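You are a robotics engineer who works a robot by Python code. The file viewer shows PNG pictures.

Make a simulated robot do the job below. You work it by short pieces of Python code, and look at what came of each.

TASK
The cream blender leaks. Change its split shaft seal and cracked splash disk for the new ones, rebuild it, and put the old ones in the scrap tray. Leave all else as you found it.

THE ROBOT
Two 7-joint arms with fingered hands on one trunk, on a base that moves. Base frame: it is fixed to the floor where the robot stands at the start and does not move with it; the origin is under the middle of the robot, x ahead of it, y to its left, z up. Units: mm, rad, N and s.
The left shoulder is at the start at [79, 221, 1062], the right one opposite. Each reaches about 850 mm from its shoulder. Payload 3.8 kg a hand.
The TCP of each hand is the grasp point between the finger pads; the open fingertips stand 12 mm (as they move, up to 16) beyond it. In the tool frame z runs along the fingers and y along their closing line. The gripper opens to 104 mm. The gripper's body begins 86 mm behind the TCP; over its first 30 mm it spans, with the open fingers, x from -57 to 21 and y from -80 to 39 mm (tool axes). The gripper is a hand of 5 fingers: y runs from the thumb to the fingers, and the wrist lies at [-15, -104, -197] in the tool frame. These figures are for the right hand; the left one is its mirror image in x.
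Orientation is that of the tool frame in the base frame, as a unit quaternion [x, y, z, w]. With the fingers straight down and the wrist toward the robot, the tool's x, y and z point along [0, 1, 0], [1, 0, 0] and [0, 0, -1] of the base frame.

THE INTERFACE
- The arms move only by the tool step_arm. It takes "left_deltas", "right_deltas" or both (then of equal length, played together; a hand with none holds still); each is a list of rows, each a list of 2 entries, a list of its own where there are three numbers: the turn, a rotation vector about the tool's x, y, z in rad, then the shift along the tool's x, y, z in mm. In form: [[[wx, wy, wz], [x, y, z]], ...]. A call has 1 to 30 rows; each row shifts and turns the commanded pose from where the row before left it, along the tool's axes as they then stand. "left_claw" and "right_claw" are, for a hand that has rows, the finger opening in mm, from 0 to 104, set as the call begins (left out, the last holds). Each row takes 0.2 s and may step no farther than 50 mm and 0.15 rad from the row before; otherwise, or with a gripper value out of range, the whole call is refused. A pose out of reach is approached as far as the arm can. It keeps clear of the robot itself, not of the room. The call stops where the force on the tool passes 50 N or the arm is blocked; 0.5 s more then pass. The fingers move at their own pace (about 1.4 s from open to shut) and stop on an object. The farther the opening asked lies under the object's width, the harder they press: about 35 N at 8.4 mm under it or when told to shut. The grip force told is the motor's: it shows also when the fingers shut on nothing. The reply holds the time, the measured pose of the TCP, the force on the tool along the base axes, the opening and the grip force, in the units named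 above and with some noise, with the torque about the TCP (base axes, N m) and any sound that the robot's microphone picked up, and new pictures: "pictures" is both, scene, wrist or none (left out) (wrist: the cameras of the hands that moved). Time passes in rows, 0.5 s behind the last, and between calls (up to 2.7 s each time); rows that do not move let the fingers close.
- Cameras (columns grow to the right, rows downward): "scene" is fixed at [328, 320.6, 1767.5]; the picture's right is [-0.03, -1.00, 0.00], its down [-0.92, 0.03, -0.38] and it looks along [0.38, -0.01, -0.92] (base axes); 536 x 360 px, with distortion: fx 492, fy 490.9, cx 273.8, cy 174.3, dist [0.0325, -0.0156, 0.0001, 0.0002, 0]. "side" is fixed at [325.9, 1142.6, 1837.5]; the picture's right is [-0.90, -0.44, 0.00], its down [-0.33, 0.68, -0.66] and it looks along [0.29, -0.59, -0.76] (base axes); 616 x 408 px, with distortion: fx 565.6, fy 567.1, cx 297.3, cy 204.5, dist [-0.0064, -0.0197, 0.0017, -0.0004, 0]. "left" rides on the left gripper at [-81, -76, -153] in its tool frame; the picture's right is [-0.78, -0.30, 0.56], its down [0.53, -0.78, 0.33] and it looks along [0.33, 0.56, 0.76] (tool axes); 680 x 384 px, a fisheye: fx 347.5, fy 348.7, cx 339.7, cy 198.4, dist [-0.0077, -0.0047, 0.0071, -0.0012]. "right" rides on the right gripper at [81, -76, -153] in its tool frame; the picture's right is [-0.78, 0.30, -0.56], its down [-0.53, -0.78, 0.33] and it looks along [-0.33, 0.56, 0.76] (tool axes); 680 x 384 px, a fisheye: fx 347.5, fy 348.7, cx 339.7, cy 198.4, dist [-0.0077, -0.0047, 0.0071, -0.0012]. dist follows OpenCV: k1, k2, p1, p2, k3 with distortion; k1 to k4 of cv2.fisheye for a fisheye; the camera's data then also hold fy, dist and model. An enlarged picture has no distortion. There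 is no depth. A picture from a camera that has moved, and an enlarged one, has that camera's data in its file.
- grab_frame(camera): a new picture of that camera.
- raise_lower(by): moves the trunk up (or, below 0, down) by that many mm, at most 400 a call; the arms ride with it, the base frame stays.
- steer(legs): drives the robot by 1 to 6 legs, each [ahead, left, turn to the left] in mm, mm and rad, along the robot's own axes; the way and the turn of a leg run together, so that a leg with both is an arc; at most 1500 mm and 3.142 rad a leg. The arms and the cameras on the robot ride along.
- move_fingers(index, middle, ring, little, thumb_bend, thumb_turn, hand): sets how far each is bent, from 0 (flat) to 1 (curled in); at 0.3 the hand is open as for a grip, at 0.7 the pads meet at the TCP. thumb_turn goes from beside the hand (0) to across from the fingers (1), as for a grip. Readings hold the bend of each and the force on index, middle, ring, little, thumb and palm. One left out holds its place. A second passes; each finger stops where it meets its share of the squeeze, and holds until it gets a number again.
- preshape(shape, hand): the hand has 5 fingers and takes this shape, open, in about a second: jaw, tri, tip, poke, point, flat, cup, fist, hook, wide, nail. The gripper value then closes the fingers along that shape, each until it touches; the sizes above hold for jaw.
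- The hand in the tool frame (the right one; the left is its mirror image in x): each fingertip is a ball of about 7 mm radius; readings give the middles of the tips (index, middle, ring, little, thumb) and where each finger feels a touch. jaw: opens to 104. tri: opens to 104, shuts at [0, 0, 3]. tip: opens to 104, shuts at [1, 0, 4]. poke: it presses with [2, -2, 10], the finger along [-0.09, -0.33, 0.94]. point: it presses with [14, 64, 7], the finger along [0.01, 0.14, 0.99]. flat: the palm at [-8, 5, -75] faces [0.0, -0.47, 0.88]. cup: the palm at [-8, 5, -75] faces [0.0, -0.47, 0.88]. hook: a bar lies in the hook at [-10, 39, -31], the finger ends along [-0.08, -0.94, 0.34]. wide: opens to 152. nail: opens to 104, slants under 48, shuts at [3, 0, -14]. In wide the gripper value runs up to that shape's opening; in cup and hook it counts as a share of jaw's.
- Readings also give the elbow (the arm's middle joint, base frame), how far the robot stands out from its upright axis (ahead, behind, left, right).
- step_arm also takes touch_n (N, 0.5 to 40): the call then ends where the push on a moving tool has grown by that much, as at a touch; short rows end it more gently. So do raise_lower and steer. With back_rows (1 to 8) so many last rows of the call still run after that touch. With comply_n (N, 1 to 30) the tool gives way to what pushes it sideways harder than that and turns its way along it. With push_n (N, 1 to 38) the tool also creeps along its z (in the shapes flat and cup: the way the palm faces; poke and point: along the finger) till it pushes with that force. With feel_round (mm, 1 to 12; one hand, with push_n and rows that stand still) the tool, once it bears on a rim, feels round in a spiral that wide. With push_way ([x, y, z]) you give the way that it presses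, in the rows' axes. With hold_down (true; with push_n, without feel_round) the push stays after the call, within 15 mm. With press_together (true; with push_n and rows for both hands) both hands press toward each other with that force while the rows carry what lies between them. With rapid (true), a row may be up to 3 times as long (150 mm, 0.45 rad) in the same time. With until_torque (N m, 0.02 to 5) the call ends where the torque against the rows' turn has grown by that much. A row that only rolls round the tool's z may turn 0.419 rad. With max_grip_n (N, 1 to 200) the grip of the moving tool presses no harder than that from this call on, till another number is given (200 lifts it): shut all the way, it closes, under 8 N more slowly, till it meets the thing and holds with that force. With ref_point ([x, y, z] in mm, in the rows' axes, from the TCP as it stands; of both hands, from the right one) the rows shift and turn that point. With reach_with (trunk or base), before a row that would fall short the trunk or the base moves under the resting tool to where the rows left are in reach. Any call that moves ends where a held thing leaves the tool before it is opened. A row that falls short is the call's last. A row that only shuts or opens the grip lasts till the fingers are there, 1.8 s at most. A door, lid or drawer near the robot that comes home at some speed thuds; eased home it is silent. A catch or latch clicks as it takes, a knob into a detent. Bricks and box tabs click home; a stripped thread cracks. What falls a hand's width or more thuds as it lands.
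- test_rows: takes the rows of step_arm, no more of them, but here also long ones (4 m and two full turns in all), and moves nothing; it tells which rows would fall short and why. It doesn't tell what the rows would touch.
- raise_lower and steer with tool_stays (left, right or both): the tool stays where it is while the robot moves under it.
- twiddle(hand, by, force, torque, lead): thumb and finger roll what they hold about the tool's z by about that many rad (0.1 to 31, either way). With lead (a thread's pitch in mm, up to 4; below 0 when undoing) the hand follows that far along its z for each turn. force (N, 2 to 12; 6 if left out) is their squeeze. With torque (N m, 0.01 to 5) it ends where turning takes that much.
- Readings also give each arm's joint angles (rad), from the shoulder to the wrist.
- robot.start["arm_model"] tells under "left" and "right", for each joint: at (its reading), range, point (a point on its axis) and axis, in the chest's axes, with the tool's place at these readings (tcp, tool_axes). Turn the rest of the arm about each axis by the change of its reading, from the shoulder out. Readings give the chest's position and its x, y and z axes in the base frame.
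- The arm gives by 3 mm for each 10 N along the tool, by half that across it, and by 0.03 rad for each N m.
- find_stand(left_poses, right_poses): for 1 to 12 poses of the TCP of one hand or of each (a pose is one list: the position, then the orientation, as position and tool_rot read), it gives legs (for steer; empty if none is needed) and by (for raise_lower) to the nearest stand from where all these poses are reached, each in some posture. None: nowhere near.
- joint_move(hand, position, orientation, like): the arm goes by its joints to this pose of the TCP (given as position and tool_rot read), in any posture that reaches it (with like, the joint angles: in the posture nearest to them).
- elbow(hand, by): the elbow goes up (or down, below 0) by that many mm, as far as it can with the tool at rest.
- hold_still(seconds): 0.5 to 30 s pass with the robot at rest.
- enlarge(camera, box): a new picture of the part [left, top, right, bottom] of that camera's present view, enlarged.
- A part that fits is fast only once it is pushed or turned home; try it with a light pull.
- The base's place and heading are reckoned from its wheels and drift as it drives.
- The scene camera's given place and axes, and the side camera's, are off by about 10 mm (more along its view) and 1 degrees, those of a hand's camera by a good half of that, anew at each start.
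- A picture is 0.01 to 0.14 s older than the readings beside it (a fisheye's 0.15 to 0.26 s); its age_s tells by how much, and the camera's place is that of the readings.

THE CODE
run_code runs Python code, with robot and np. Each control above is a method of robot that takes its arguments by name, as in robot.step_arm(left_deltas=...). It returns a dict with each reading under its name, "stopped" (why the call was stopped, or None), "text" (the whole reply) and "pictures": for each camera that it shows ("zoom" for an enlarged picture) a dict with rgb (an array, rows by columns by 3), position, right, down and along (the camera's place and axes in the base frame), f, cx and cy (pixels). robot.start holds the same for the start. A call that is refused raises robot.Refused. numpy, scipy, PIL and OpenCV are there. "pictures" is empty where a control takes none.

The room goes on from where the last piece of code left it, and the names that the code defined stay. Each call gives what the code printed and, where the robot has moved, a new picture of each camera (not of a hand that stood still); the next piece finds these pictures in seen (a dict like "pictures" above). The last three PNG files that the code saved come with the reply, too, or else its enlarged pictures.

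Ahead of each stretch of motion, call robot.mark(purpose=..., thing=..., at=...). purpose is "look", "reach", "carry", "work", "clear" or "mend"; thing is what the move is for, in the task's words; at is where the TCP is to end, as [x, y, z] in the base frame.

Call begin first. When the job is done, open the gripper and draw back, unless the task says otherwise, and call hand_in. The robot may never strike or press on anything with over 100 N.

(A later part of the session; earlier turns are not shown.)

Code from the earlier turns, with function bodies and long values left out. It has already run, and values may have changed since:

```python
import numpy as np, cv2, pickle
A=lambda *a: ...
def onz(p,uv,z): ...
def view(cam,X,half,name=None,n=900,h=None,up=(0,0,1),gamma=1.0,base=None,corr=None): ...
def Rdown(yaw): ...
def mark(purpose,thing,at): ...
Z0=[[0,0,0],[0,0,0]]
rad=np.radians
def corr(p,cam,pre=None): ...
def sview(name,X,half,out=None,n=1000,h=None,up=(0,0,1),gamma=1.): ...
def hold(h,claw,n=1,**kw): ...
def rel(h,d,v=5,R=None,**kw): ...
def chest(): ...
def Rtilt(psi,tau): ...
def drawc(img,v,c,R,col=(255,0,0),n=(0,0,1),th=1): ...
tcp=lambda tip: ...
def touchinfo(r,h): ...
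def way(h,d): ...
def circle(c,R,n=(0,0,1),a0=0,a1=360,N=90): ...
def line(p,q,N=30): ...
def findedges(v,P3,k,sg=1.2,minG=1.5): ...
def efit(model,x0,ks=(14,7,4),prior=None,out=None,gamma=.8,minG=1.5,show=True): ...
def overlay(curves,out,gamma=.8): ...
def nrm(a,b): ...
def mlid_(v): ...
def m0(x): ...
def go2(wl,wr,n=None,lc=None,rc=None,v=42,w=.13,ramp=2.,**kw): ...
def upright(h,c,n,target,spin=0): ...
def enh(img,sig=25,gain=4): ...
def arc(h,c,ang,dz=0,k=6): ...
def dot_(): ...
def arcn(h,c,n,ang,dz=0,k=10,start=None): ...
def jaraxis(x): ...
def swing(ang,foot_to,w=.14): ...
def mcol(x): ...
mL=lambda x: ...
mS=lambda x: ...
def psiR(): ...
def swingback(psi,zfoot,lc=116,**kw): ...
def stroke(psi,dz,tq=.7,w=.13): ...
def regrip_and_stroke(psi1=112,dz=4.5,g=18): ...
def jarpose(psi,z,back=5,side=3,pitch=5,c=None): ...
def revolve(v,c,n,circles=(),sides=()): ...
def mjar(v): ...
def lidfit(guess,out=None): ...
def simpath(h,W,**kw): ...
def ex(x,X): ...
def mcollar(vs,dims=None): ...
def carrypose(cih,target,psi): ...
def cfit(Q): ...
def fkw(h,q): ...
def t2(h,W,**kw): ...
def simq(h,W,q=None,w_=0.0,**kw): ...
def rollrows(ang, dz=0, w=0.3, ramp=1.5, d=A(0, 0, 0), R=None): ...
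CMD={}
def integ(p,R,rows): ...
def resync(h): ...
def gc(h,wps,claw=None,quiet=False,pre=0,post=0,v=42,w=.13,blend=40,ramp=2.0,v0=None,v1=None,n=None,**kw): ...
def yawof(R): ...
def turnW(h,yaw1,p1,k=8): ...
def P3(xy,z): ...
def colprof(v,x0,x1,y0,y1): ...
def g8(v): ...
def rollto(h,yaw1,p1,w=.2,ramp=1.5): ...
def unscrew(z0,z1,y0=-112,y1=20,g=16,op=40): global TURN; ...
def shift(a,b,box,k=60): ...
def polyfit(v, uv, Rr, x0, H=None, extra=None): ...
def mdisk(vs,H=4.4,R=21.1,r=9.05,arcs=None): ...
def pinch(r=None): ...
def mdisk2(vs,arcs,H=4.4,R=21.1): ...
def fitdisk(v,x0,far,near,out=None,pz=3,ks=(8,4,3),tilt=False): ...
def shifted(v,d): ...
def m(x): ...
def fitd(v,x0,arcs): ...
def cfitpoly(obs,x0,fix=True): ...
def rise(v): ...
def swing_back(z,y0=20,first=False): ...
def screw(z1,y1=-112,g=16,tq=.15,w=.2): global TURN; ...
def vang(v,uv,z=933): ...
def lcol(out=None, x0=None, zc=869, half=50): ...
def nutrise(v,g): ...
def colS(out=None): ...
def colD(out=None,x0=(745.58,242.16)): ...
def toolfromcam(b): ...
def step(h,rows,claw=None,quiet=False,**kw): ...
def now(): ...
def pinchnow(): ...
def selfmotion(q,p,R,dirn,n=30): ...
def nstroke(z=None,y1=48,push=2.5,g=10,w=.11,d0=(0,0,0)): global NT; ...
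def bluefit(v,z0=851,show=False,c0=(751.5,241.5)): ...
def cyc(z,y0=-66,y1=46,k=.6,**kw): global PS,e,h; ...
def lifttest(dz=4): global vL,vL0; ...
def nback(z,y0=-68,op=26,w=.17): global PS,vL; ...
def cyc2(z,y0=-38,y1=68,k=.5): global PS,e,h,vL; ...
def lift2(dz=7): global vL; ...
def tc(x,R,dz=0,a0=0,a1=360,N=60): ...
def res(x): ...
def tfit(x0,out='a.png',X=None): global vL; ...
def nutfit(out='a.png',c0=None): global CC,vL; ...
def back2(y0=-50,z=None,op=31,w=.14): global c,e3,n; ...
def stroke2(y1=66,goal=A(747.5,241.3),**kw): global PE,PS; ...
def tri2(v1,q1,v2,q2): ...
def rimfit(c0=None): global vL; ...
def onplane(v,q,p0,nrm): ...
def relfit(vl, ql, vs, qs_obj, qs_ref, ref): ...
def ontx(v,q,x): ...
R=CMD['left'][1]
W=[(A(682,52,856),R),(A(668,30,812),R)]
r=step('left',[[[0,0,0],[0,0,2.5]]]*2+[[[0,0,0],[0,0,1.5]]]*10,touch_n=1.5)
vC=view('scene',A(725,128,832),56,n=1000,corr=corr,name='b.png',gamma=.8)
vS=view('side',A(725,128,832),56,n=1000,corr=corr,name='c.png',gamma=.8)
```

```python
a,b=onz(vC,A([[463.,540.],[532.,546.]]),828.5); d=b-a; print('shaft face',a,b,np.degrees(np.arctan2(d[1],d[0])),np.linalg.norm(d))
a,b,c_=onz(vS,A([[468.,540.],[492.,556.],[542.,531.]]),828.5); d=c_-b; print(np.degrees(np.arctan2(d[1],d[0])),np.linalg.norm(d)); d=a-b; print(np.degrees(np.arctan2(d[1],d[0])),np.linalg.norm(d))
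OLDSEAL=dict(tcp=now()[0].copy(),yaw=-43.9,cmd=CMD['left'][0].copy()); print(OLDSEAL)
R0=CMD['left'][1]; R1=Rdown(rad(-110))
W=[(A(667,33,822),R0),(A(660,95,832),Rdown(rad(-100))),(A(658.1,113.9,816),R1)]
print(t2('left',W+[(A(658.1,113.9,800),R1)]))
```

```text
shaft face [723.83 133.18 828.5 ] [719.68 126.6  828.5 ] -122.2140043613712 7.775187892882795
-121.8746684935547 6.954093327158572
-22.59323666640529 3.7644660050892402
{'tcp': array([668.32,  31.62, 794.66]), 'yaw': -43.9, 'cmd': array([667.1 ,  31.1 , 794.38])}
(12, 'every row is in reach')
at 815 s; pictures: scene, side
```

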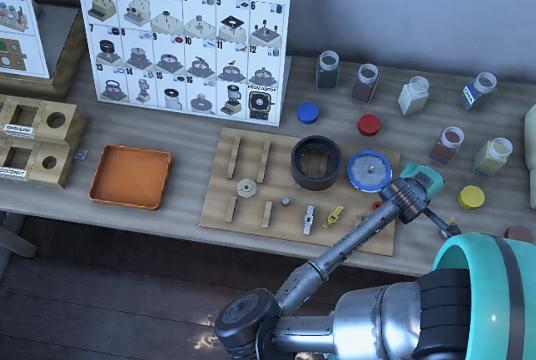

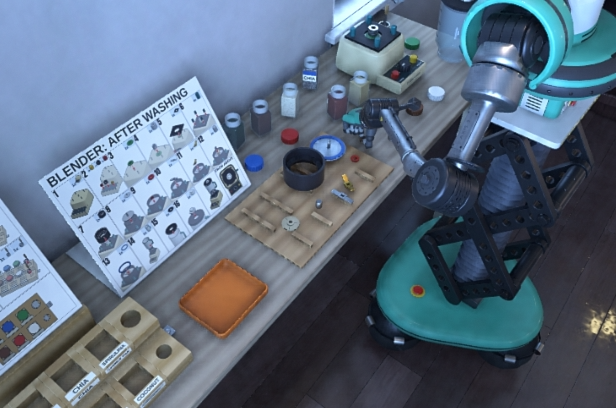

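```python
mark('clear','old split shaft seal',[667,33,822])
r=step('left',[Z0,Z0,[[0,0,0],[0,0,-3]]],claw=33)
mark('reach','new shaft seal',[658.1,113.9,802])
r=gc('left',W,v=22,w=.13,blend=18,post=1)
print(r['left_fingertips'],pinchnow())
vB=view('left',A(655.5,115.5,813),45,n=1100,gamma=.7,name='a.png',corr=corr)
vC=view('scene',A(655.5,115.5,815),70,n=1000,corr=corr,name='b.png',gamma=.8)
vS=view('side',A(670,115.5,820),80,n=1000,corr=corr,name='c.png',gamma=.8)
```

```text
L t816 p [668.2  32.1 798.9] yaw -43.9 z [0.0, 0.0, -1.0] F [-0.3, 0.6, 0.0] T [-0.03, -0.03, -0.03] w 33.5 g 0.0 ff [0.0, 0.0, 0.0, 0.0, 0.1, 0.1]
L t819 p [659.1 114.2 818.1] yaw -110.1 z [0.002, 0.002, -1.0] F [-0.2, -0.2, 0.3] T [-0.01, -0.01, 0.04] w 33.5 g 0.1 ff [0.1, 0.0, 0.1, 0.0, 0.1, 0.0]
[[-1.9, 24.3, -14.0], [8.1, -3.3, -47.3], [24.6, -7.0, -56.0], [35.7, -7.9, -62.0], [-1.5, -25.0, -16.2]] [658.59 116.14 833.27]
at 819 s; pictures: scene, left, side, a.png, b.png, c.png
```

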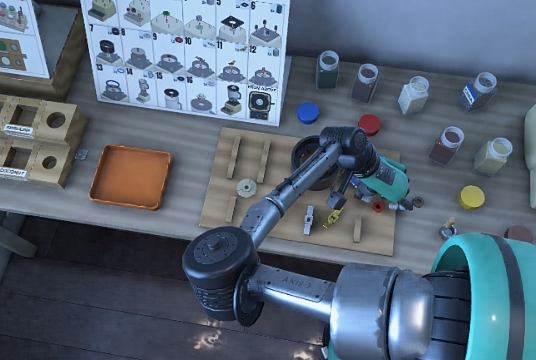

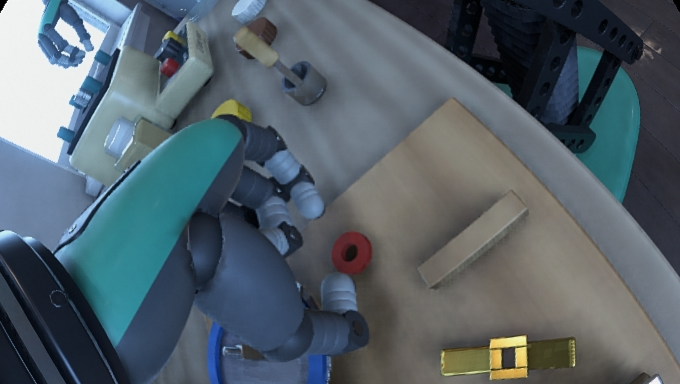

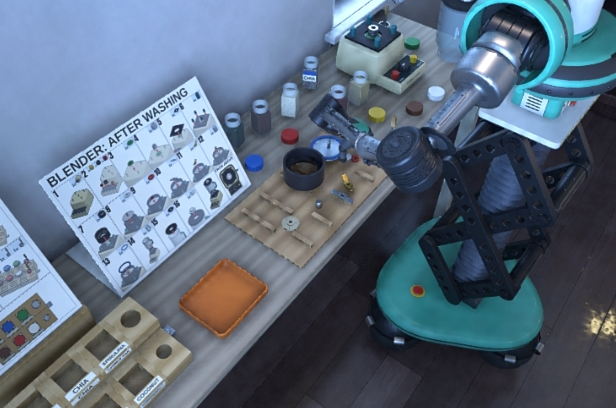

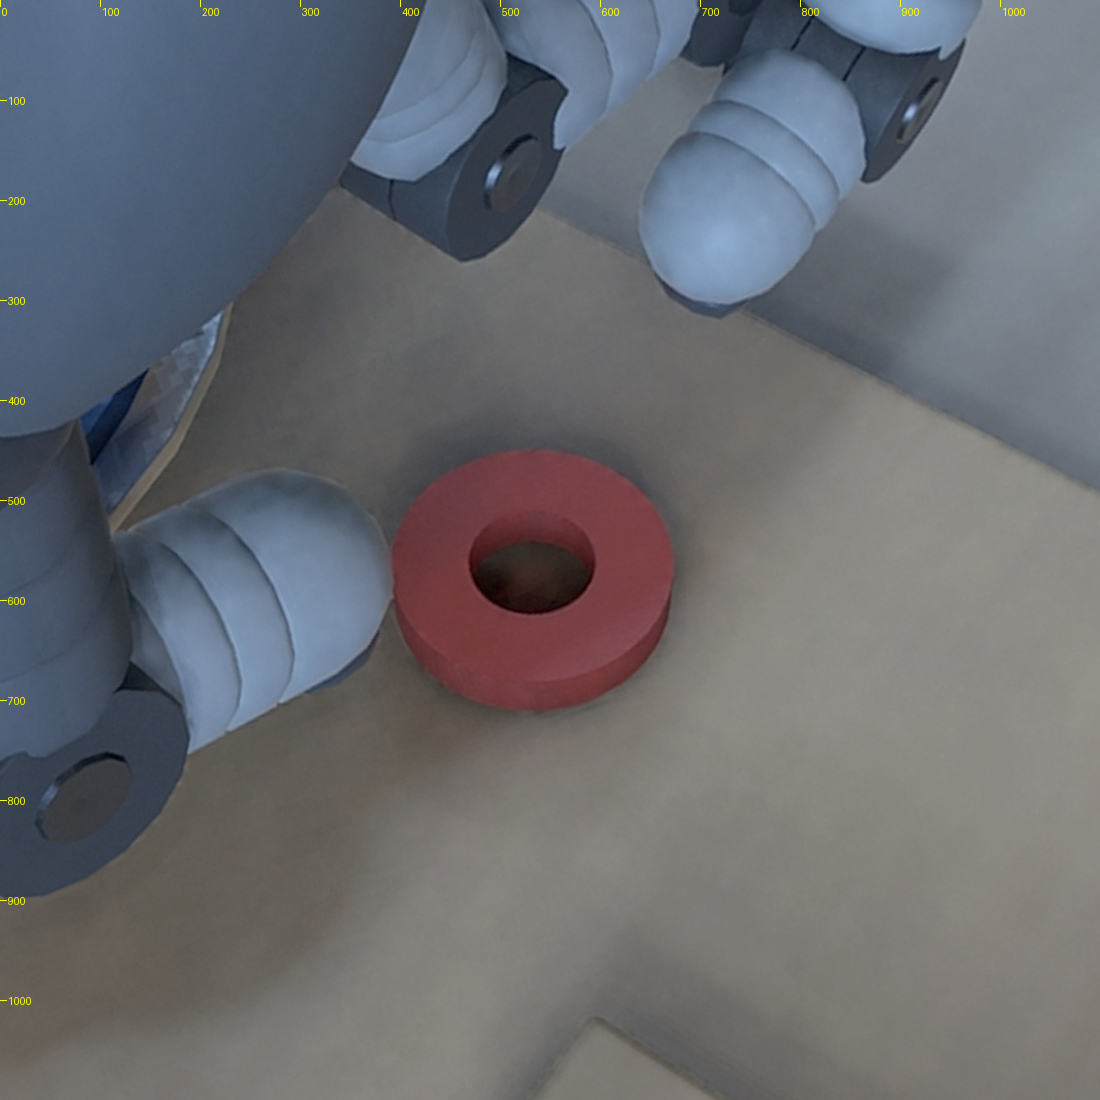

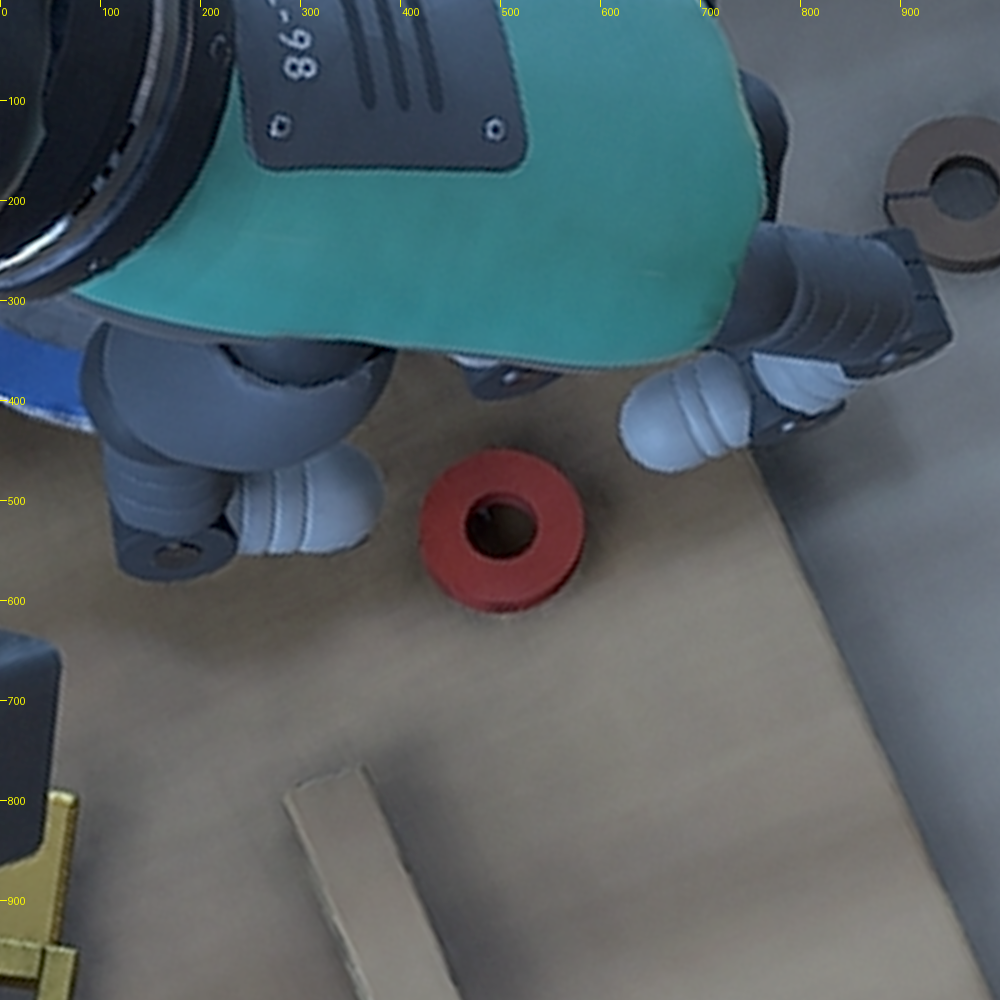

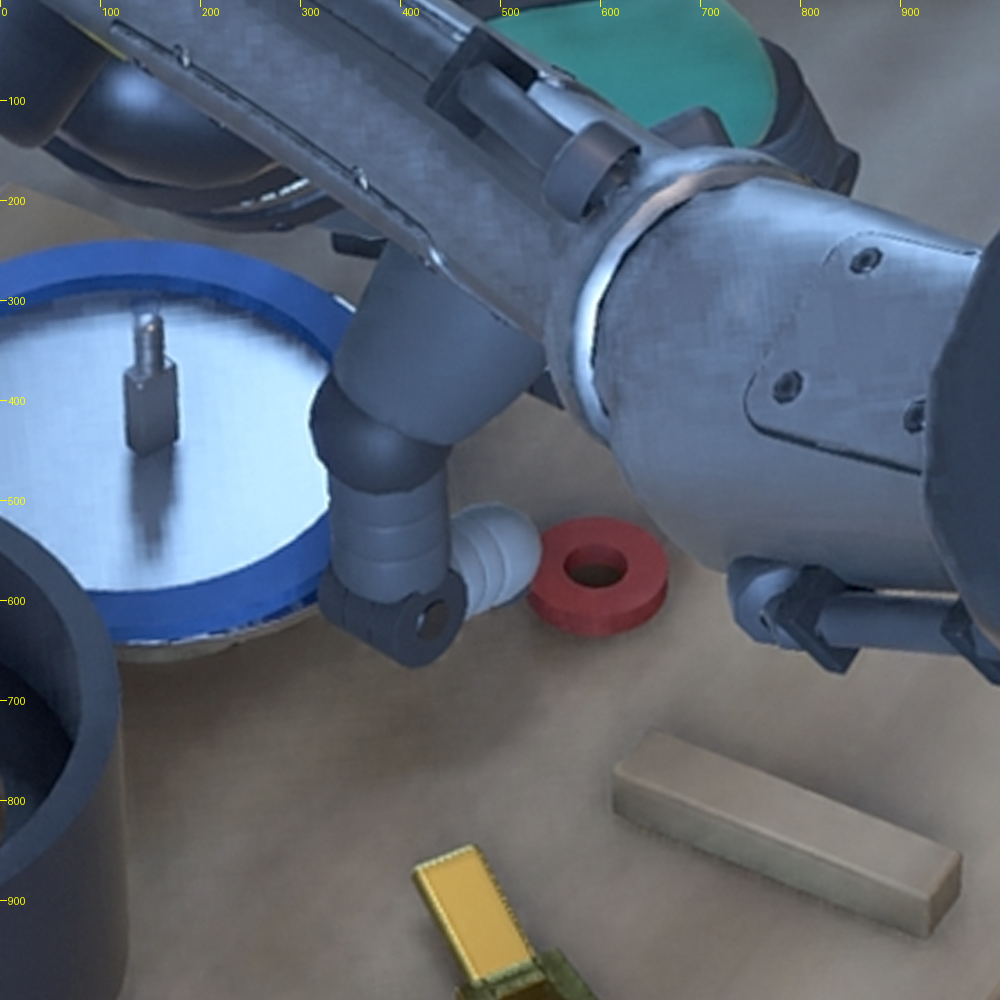

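```python
p,Rn=now(); pn=pinchnow()
X,f=relfit(vB,(532,562),vC,(501,526),((330+672)/2,(497+420)/2),pn); print(X,f,Rn.T@(X-p))
X2=onz(vB,A([[532.,562.]]),811.5)[0]; print(X2,Rn.T@(X2-p),p,CMD['left'][0])
T=p+A(r['left_fingertips'])@Rn.T
X3,f=relfit(vB,(532,562),vS,(596,566),(493,550),T[4]); print(X3,f,Rn.T@(X3-p))
```

```text
[656.25 117.38 813.27] [1.93 4.54] [-4.31 -0.71  4.89]
[656.75 116.25 811.5 ] [-3.46  0.18  6.67] [660.06 115.24 818.17] [658.1 113.9 816. ]
[655.51 119.07 815.93] [7.64 2.1 ] [-5.59 -2.04  2.23]
at 819 s; pictures: none, as the robot has not moved
```

```python
r=step('left',[[[0,0,0],[-.4,.1,3.5]]]*2+[[[0,0,0],[0,0,2.5]]]+[[[0,0,0],[0,0,1.3]]]*8,touch_n=1.5)
print(r['stopped'],r.get('left_touch'),r['left_finger forces'],r['left_fingertips'])
vB=view('left',A(655.5,115.5,813),45,n=1100,gamma=.7,name='a.png',corr=corr)
vC=view('scene',A(655.5,115.5,815),70,n=1000,corr=corr,name='b.png',gamma=.8)
vS=view('side',A(670,115.5,820),80,n=1000,corr=corr,name='c.png',gamma=.8)
```

```text
L t822 p [659.1 112.  801.3] yaw -110.1 z [-0.002, 0.002, -1.0] F [-0.1, -0.4, 3.0] T [-0.01, 0.01, 0.0] w 32.7 g 0.0 ff [2.2, 0.0, 0.1, 0.0, 0.0, 0.0]
   stopped: stopped in row 11 (left hand): the force on the tool changed by as much as was asked; the commanded pose now lies on the row's line, as far along as the tool got []
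stopped in row 11 (left hand): the force on the tool changed by as much as was asked; the commanded pose now lies on the row's line, as far along as the tool got [[-5.2, 19.5, -7.5], None, None, None, None] [2.2, 0.0, 0.1, 0.0, 0.0, 0.0] [[-1.9, 22.4, -14.4], [8.1, -3.3, -47.3], [24.6, -7.0, -56.0], [35.7, -7.9, -62.0], [-1.5, -25.0, -16.2]]
at 822 s; pictures: scene, left, side, a.png, b.png, c.png
```

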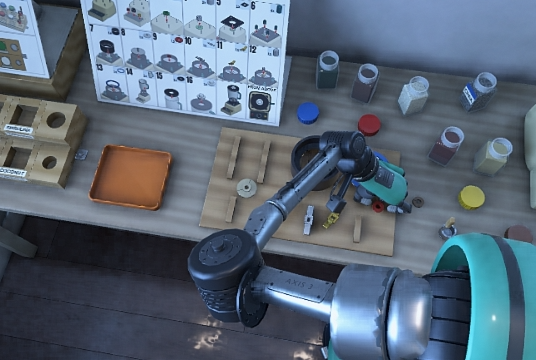

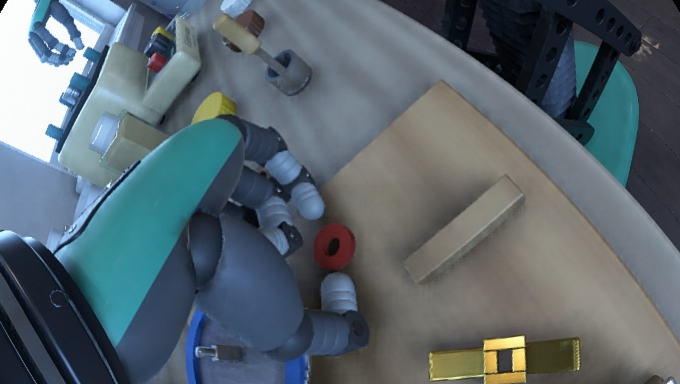

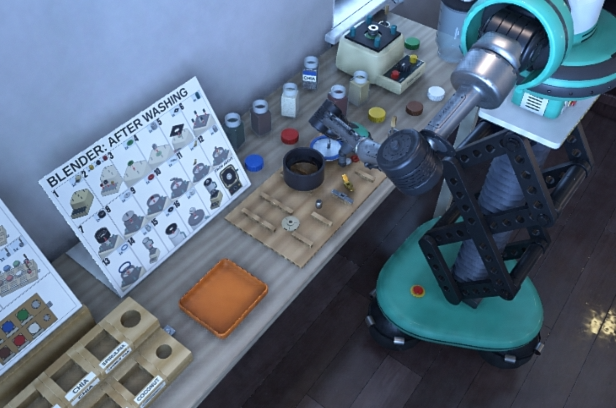

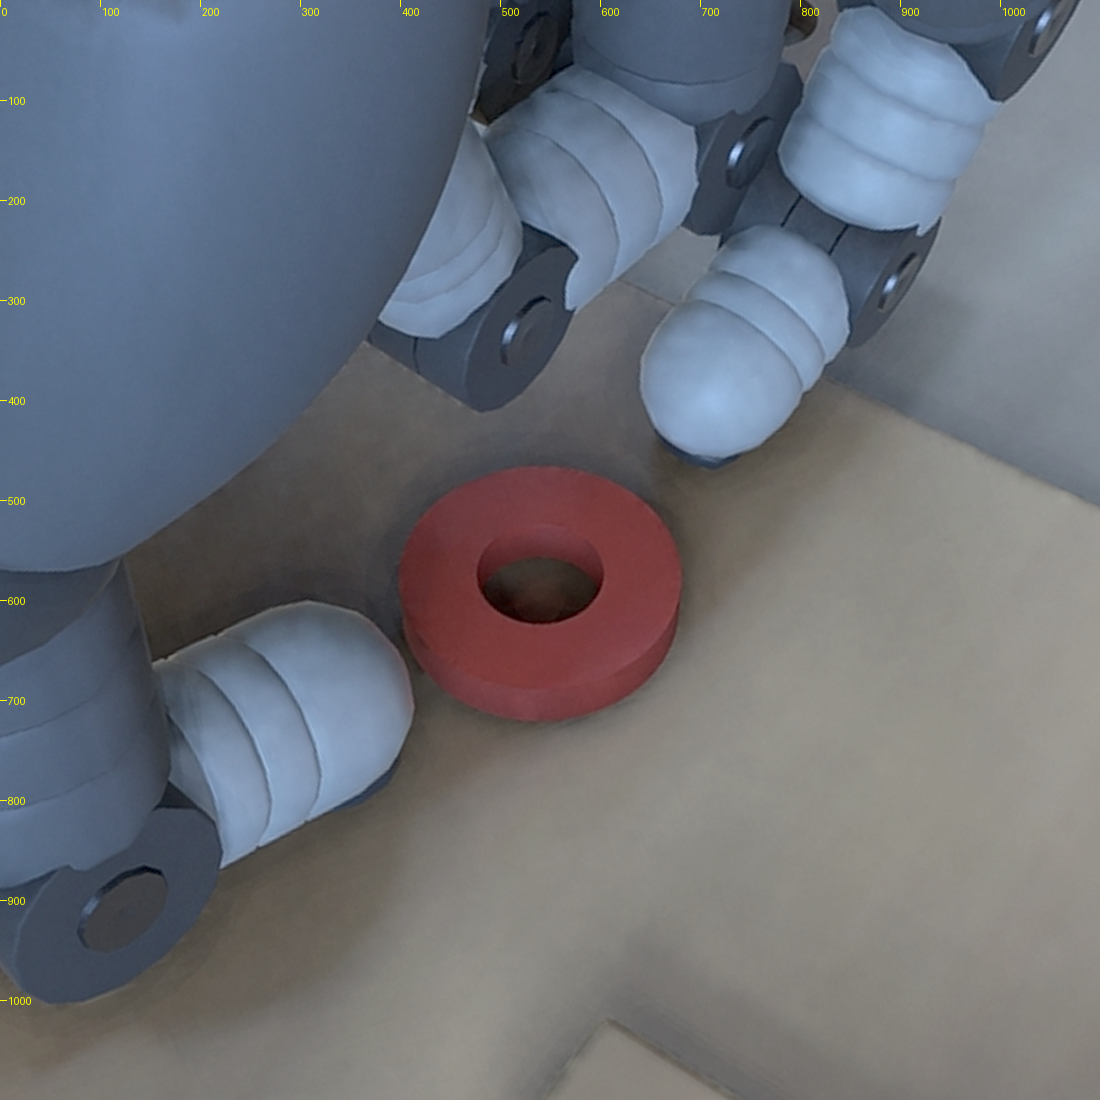

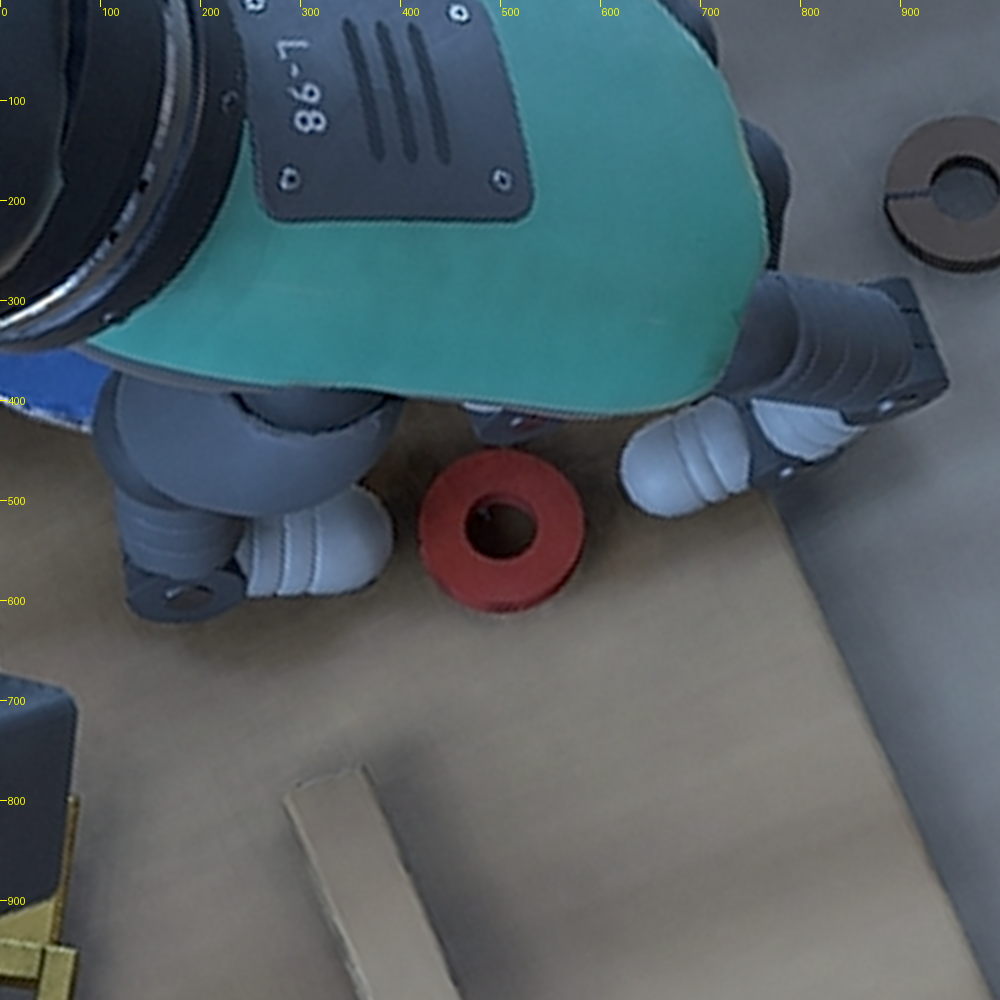

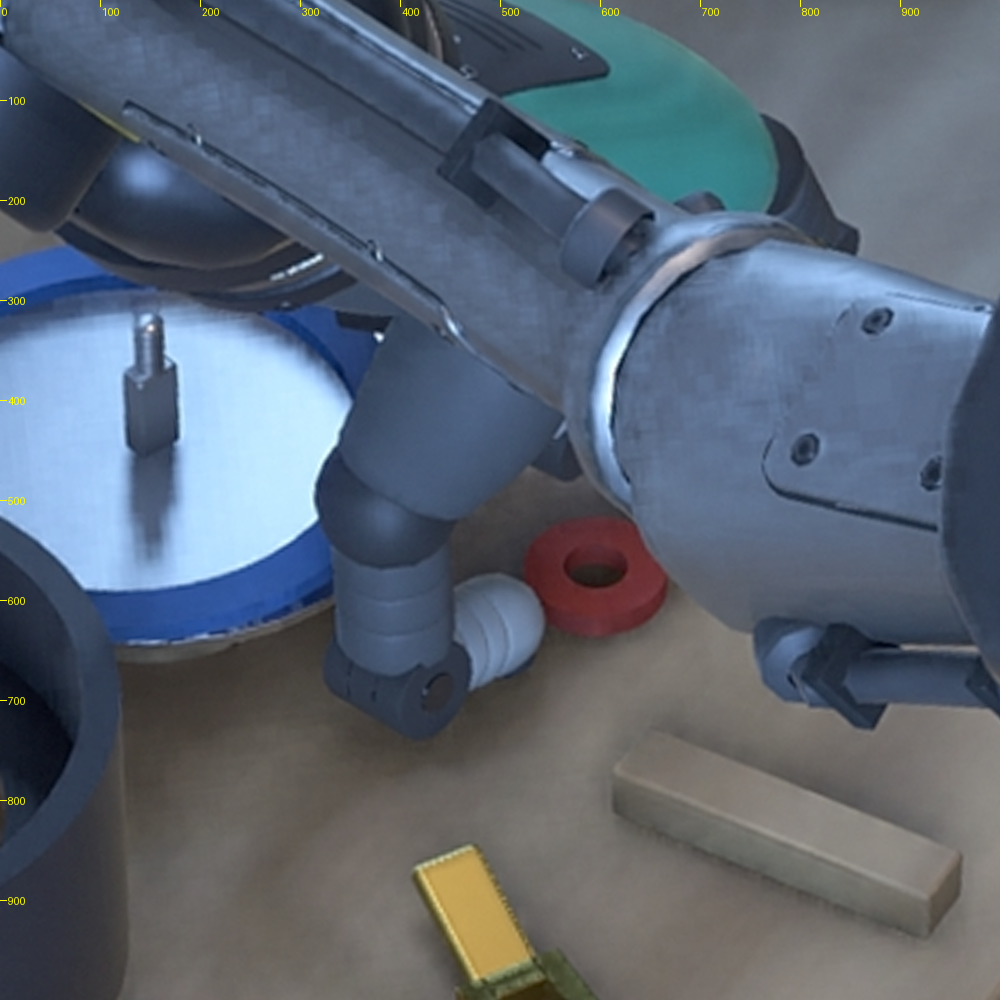

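```python
p,Rn=now(); pn=pinchnow()
X,f=relfit(vB,(540,574),vC,(501,526),((338+672)/2,(538+467)/2),pn); print(X,f,Rn.T@(X-p))
for dz in (9.5,10.5,11.5):
    X2=onz(vB,A([[540.,574.]]),p[2]+dz)[0]; print(X2,Rn.T@(X2-p))
print(p,CMD['left'][0])
```

```text
[654.59 119.5  814.92] [3.15 5.87] [ -5.56  -2.32 -14.2 ]
[656.07 116.15 810.21] [-3.02  0.33 -9.49]
[655.76 116.86 811.21] [ -3.56  -0.23 -10.49]
[655.44 117.57 812.21] [ -4.1   -0.8  -11.49]
[659.01 115.45 800.71] [659.1 112.  800.4]
at 822 s; pictures: none, as the robot has not moved
```

```python
mark('work','new shaft seal',[659,114,801])
r=step('left',[Z0]*4,claw=0,max_grip_n=5,push_n=3)
print(r['stopped'],r.get('left_touch'),r['left_finger forces'],r['left_fingertips'])
if 12<r['left_gripper_width']<24:
    mark('carry','new shaft seal',[728,129,860])
    r=step('left',[[[0,0,0],[0,0,-d]] for d in (2,4,6,5,3)]+[Z0])
    print(r['stopped'],r.get('left_touch'),r['left_finger forces'],r['left_fingertips'])
vB=view('left',pinchnow()-A(0,0,6),35,n=1100,gamma=.7,name='a.png',corr=corr)
vC=view('scene',pinchnow(),50,n=900,corr=corr,name='b.png',gamma=.8)
vS=view('side',pinchnow(),50,n=900,corr=corr,name='c.png',gamma=.8)
```

```text
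L t824 p [657.5 113.4 802.2] yaw -110.0 z [-0.001, 0.004, -1.0] F [-0.6, 2.3, 4.5] T [-0.02, 0.01, -0.01] w 15.6 g 4.2 ff [5.4, 0.0, 0.0, 0.0, 7.7, 0.0]
None [[-3.2, 9.9, -10.1], None, None, None, [-1.2, -12.2, -9.4]] [5.4, 0.0, 0.0, 0.0, 7.7, 0.0] [[-2.8, 14.9, -13.1], [7.9, -2.3, -56.0], [24.2, -5.8, -63.0], [36.5, -6.4, -68.7], [-3.0, -17.2, -14.3]]
L t825 p [659.  113.9 819.8] yaw -110.1 z [-0.001, 0.004, -1.0] F [-0.1, 0.0, -0.2] T [-0.02, 0.02, -0.03] w 15.2 g 5.0 ff [4.8, 0.1, 0.1, 0.1, 4.9, 0.0]
None [[-3.0, 10.2, -10.2], None, None, None, [-1.7, -11.9, -9.2]] [4.8, 0.1, 0.1, 0.1, 4.9, 0.0] [[-2.8, 14.9, -13.1], [7.9, -2.3, -56.0], [24.2, -5.8, -63.0], [36.5, -6.4, -68.7], [-3.6, -16.6, -14.4]]
at 825 s; pictures: scene, left, side, a.png, b.png, c.png
```

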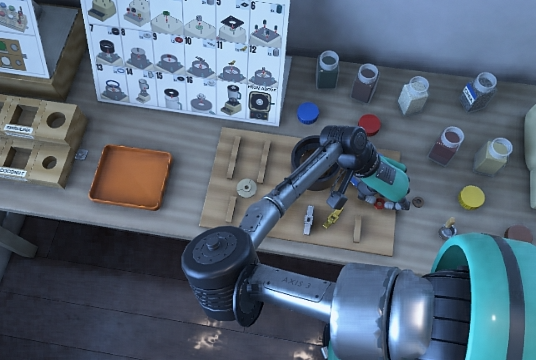

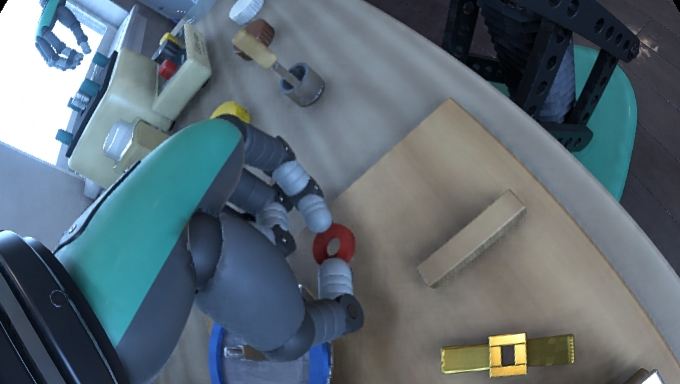

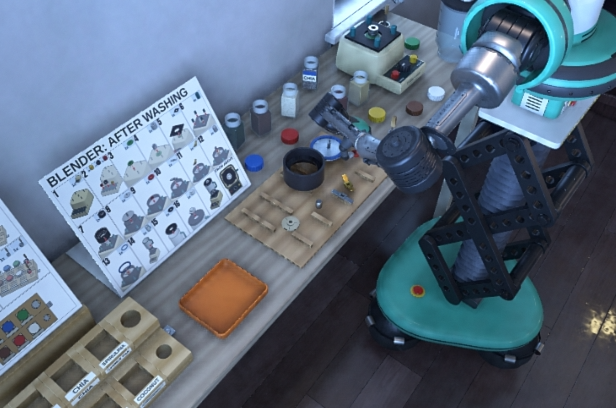

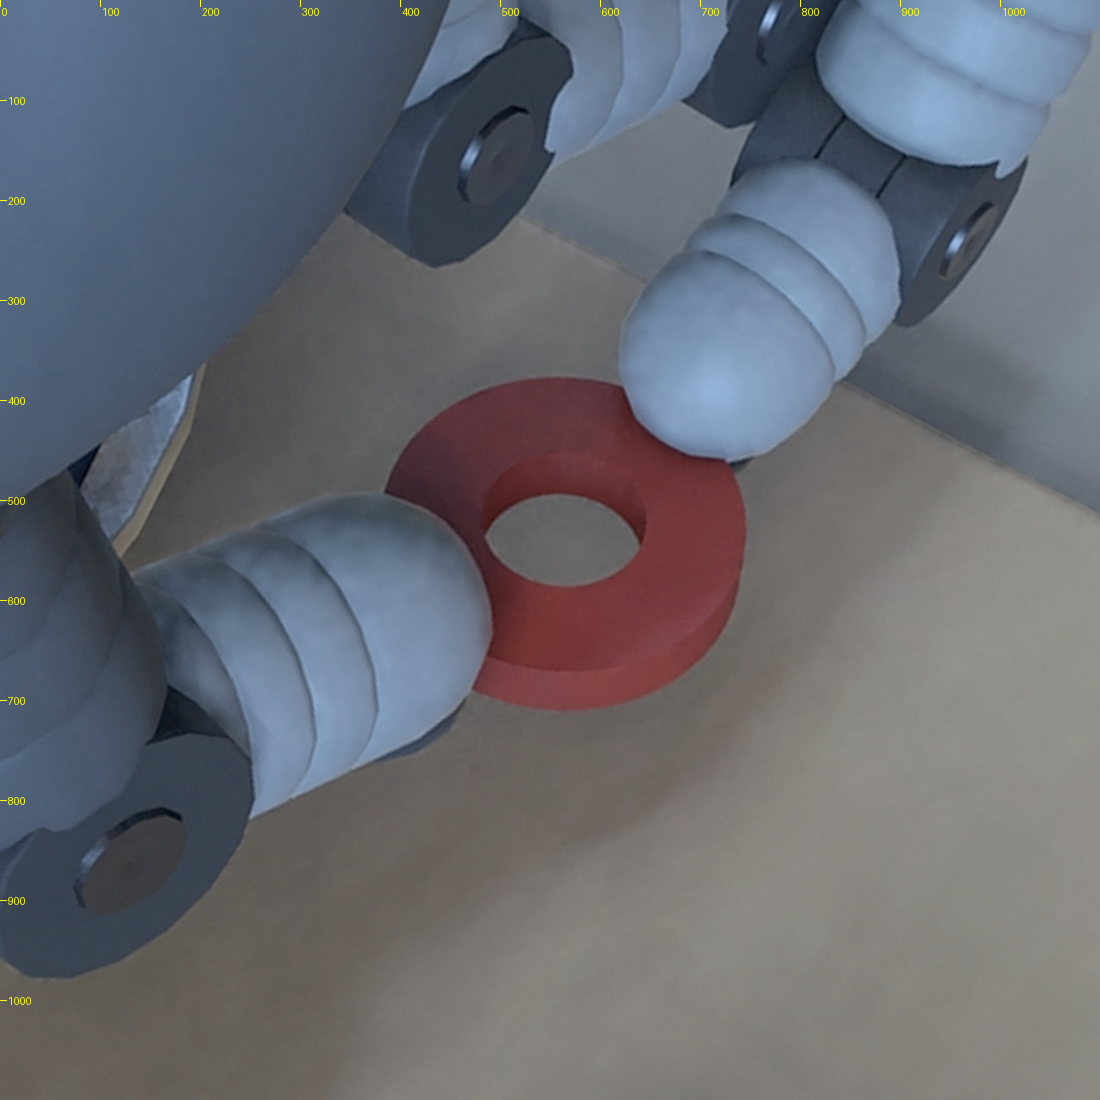

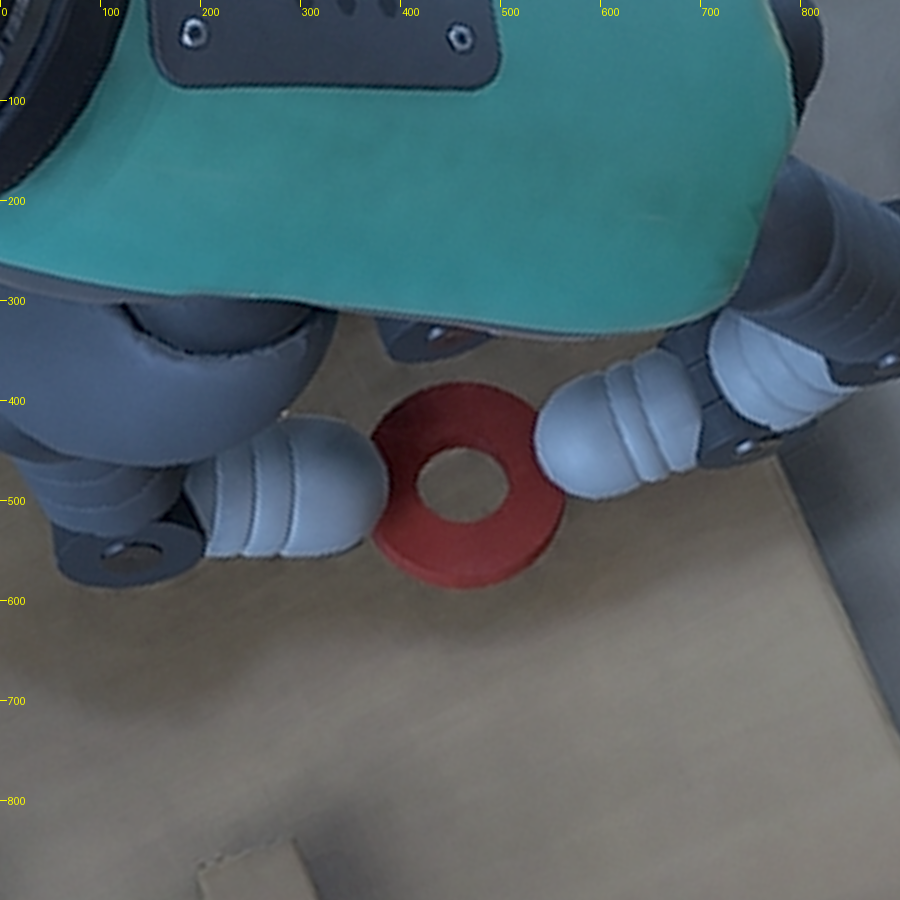

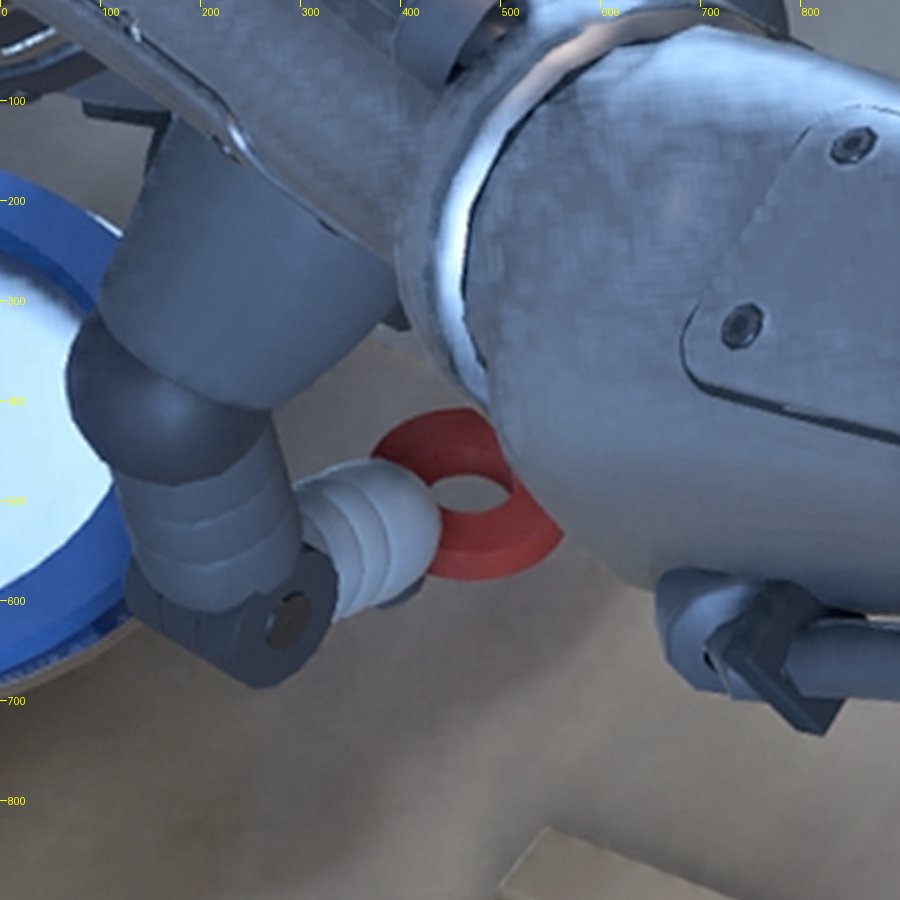

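```python
p,Rn=now()
for dz in (9.5,10.5,11.5):
    X2=onz(vB,A([[564.,519.]]),p[2]+dz)[0]; print(Rn.T@(X2-p))
R=Rdown(rad(-44))
W=[(A(664,115,852),Rdown(rad(-95))),(A(700,122,860),Rdown(rad(-60))),(A(728.4,128.9,852),R)]
print(t2('left',W))
r=gc('left',W,v=15,w=.1,blend=15,post=1)
print(r['stopped'],r.get('left_touch'),r['left_finger forces'])
vB=view('left',A(726.5,128.3,852),35,n=1100,gamma=.7,name='a.png',corr=corr)
vS=view('side',A(725,129,852),35,n=900,corr=corr,name='c.png',gamma=.7)
```

```text
[-3.09  0.58 -9.5 ]
[ -3.63   0.02 -10.5 ]
[ -4.16  -0.54 -11.5 ]
(11, 'every row is in reach')
L t828 p [726.  131.1 852.9] yaw -43.9 z [0.004, -0.005, -1.0] F [-0.3, 0.5, -0.4] T [0.01, 0.03, -0.01] w 15.1 g 5.1 ff [4.6, 0.0, 0.1, 0.0, 4.7, 0.0]
None [[-2.9, 9.9, -7.8], None, None, None, [-1.5, -12.4, -8.7]] [4.6, 0.0, 0.1, 0.0, 4.7, 0.0]
at 828 s; pictures: scene, left, side, a.png, c.png
```

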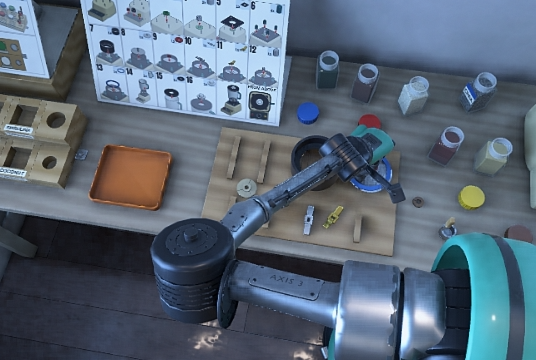

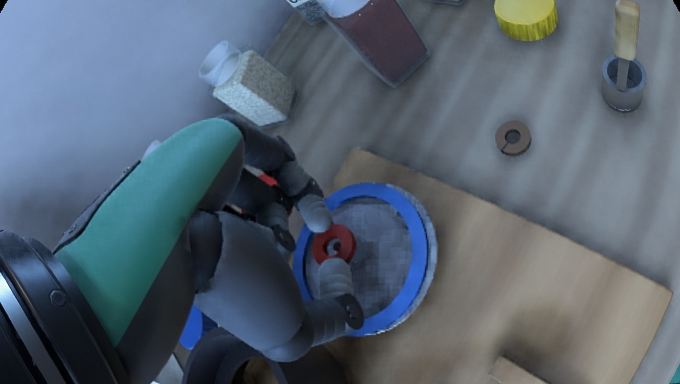

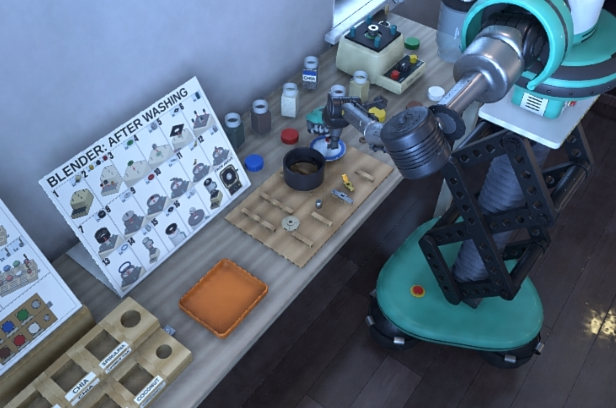

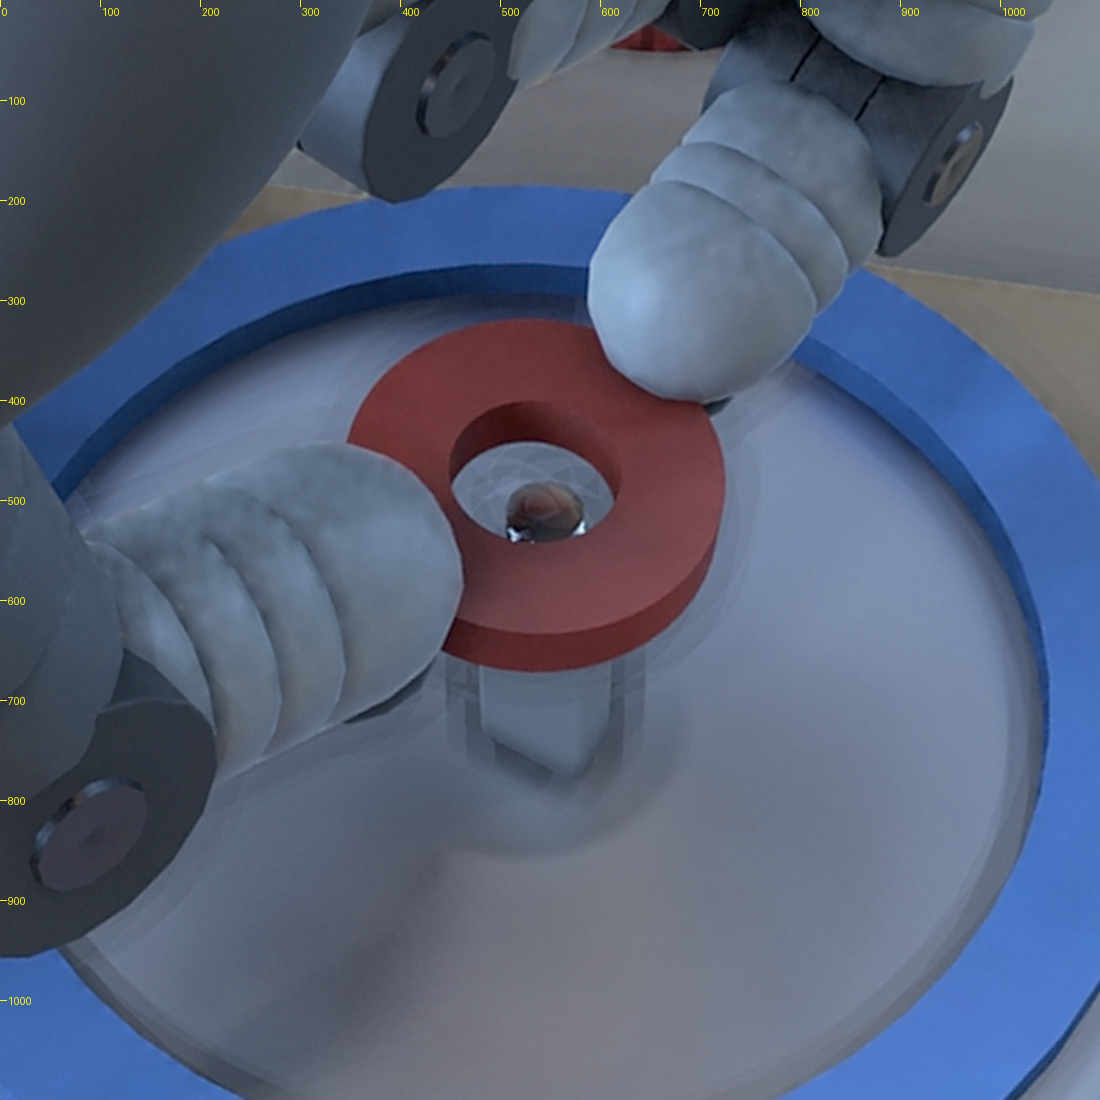

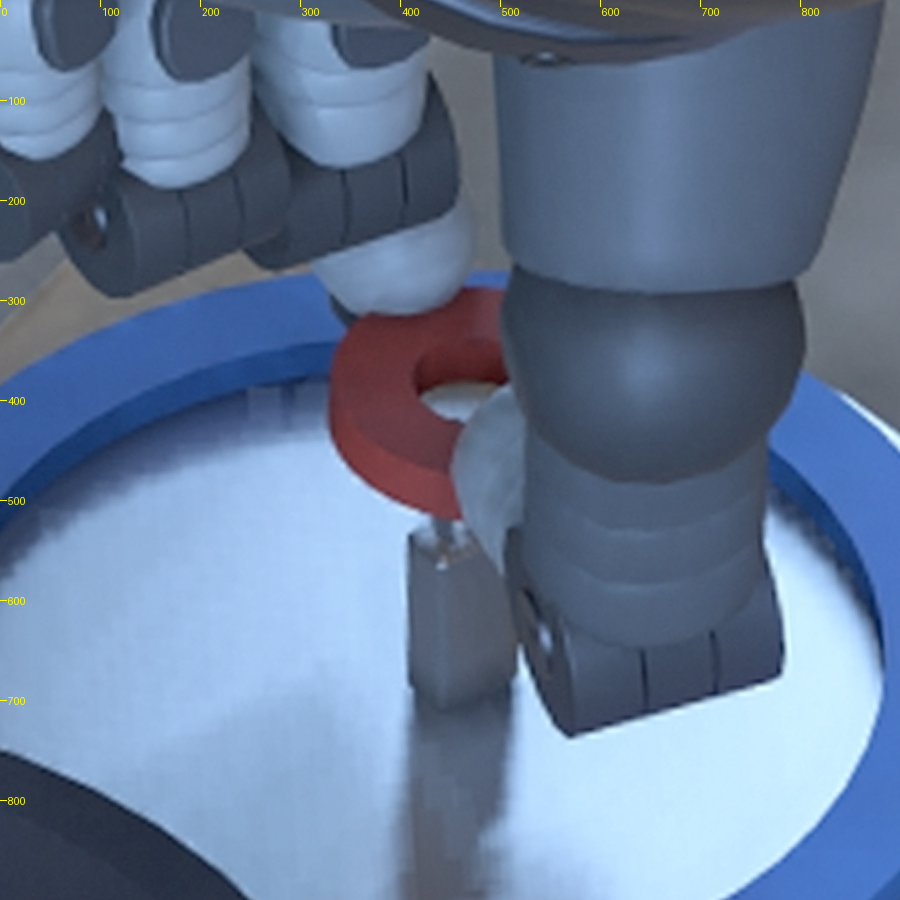

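```python
p,Rn=now(); print(p,CMD['left'][0])
for zs in (9,10,11):
    s=onz(vB,A([[535.,472.]]),p[2]+zs)[0]; n_=onz(vB,A([[545.,521.]]),850)[0]; b=onz(vB,A([[545.,736.]]),828.5)[0]
    s2=onz(vS,A([[481.,382.]]),p[2]+zs)[0]; b2=onz(vS,A([[462.,680.]]),828.5)[0]
    print(s,n_,b,n_-s,'| side',s2,b2,b2-s2)
```

```text
[726.78 131.76 853.04] [728.4 128.9 852. ]
[724.9  129.2  862.04] [730.29 128.53 850.  ] [727.59 128.6  828.5 ] [  5.39  -0.67 -12.04] | side [721.5  131.19 862.04] [723.72 129.56 828.5 ] [  2.21  -1.62 -33.54]
[724.12 129.21 863.04] [730.29 128.53 850.  ] [727.59 128.6  828.5 ] [  6.17  -0.68 -13.04] | side [721.09 132.22 863.04] [723.72 129.56 828.5 ] [  2.63  -2.66 -34.54]
[723.34 129.21 864.04] [730.29 128.53 850.  ] [727.59 128.6  828.5 ] [  6.96  -0.68 -14.04] | side [720.68 133.26 864.04] [723.72 129.56 828.5 ] [  3.04  -3.7  -35.54]
at 828 s; pictures: none, as the robot has not moved
```

```python
R=CMD['left'][1]; d=R.T@A(1.7,-.6,0)
r=step('left',[[[0,0,0],[d[0],d[1],1.]],[[0,0,0],[0,0,3.]],[[0,0,0],[0,0,3.]],[[0,0,0],[0,0,2.]],Z0],touch_n=1.5)
print(r['stopped'],r.get('left_touch'),r['left_finger forces'])
vB=view('left',A(726.5,128.3,848),25,n=1100,gamma=.7,name='a.png',corr=corr)
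vS=view('side',A(725,129,846),35,n=900,corr=corr,name='c.png',gamma=.7)
print(now()[0])
```

```text
L t830 p [728.4 128.9 841.7] yaw -43.9 z [0.006, -0.004, -1.0] F [-0.3, 0.7, 0.2] T [0.03, -0.02, -0.02] w 15.1 g 5.1 ff [4.7, 0.0, 0.0, 0.1, 4.8, 0.0]
None [[-1.4, 9.4, -9.2], None, None, None, [-1.7, -11.4, -8.8]] [4.7, 0.0, 0.0, 0.1, 4.8, 0.0]
[729.66 129.54 843.04]
at 830 s; pictures: scene, left, side, a.png, c.png
```

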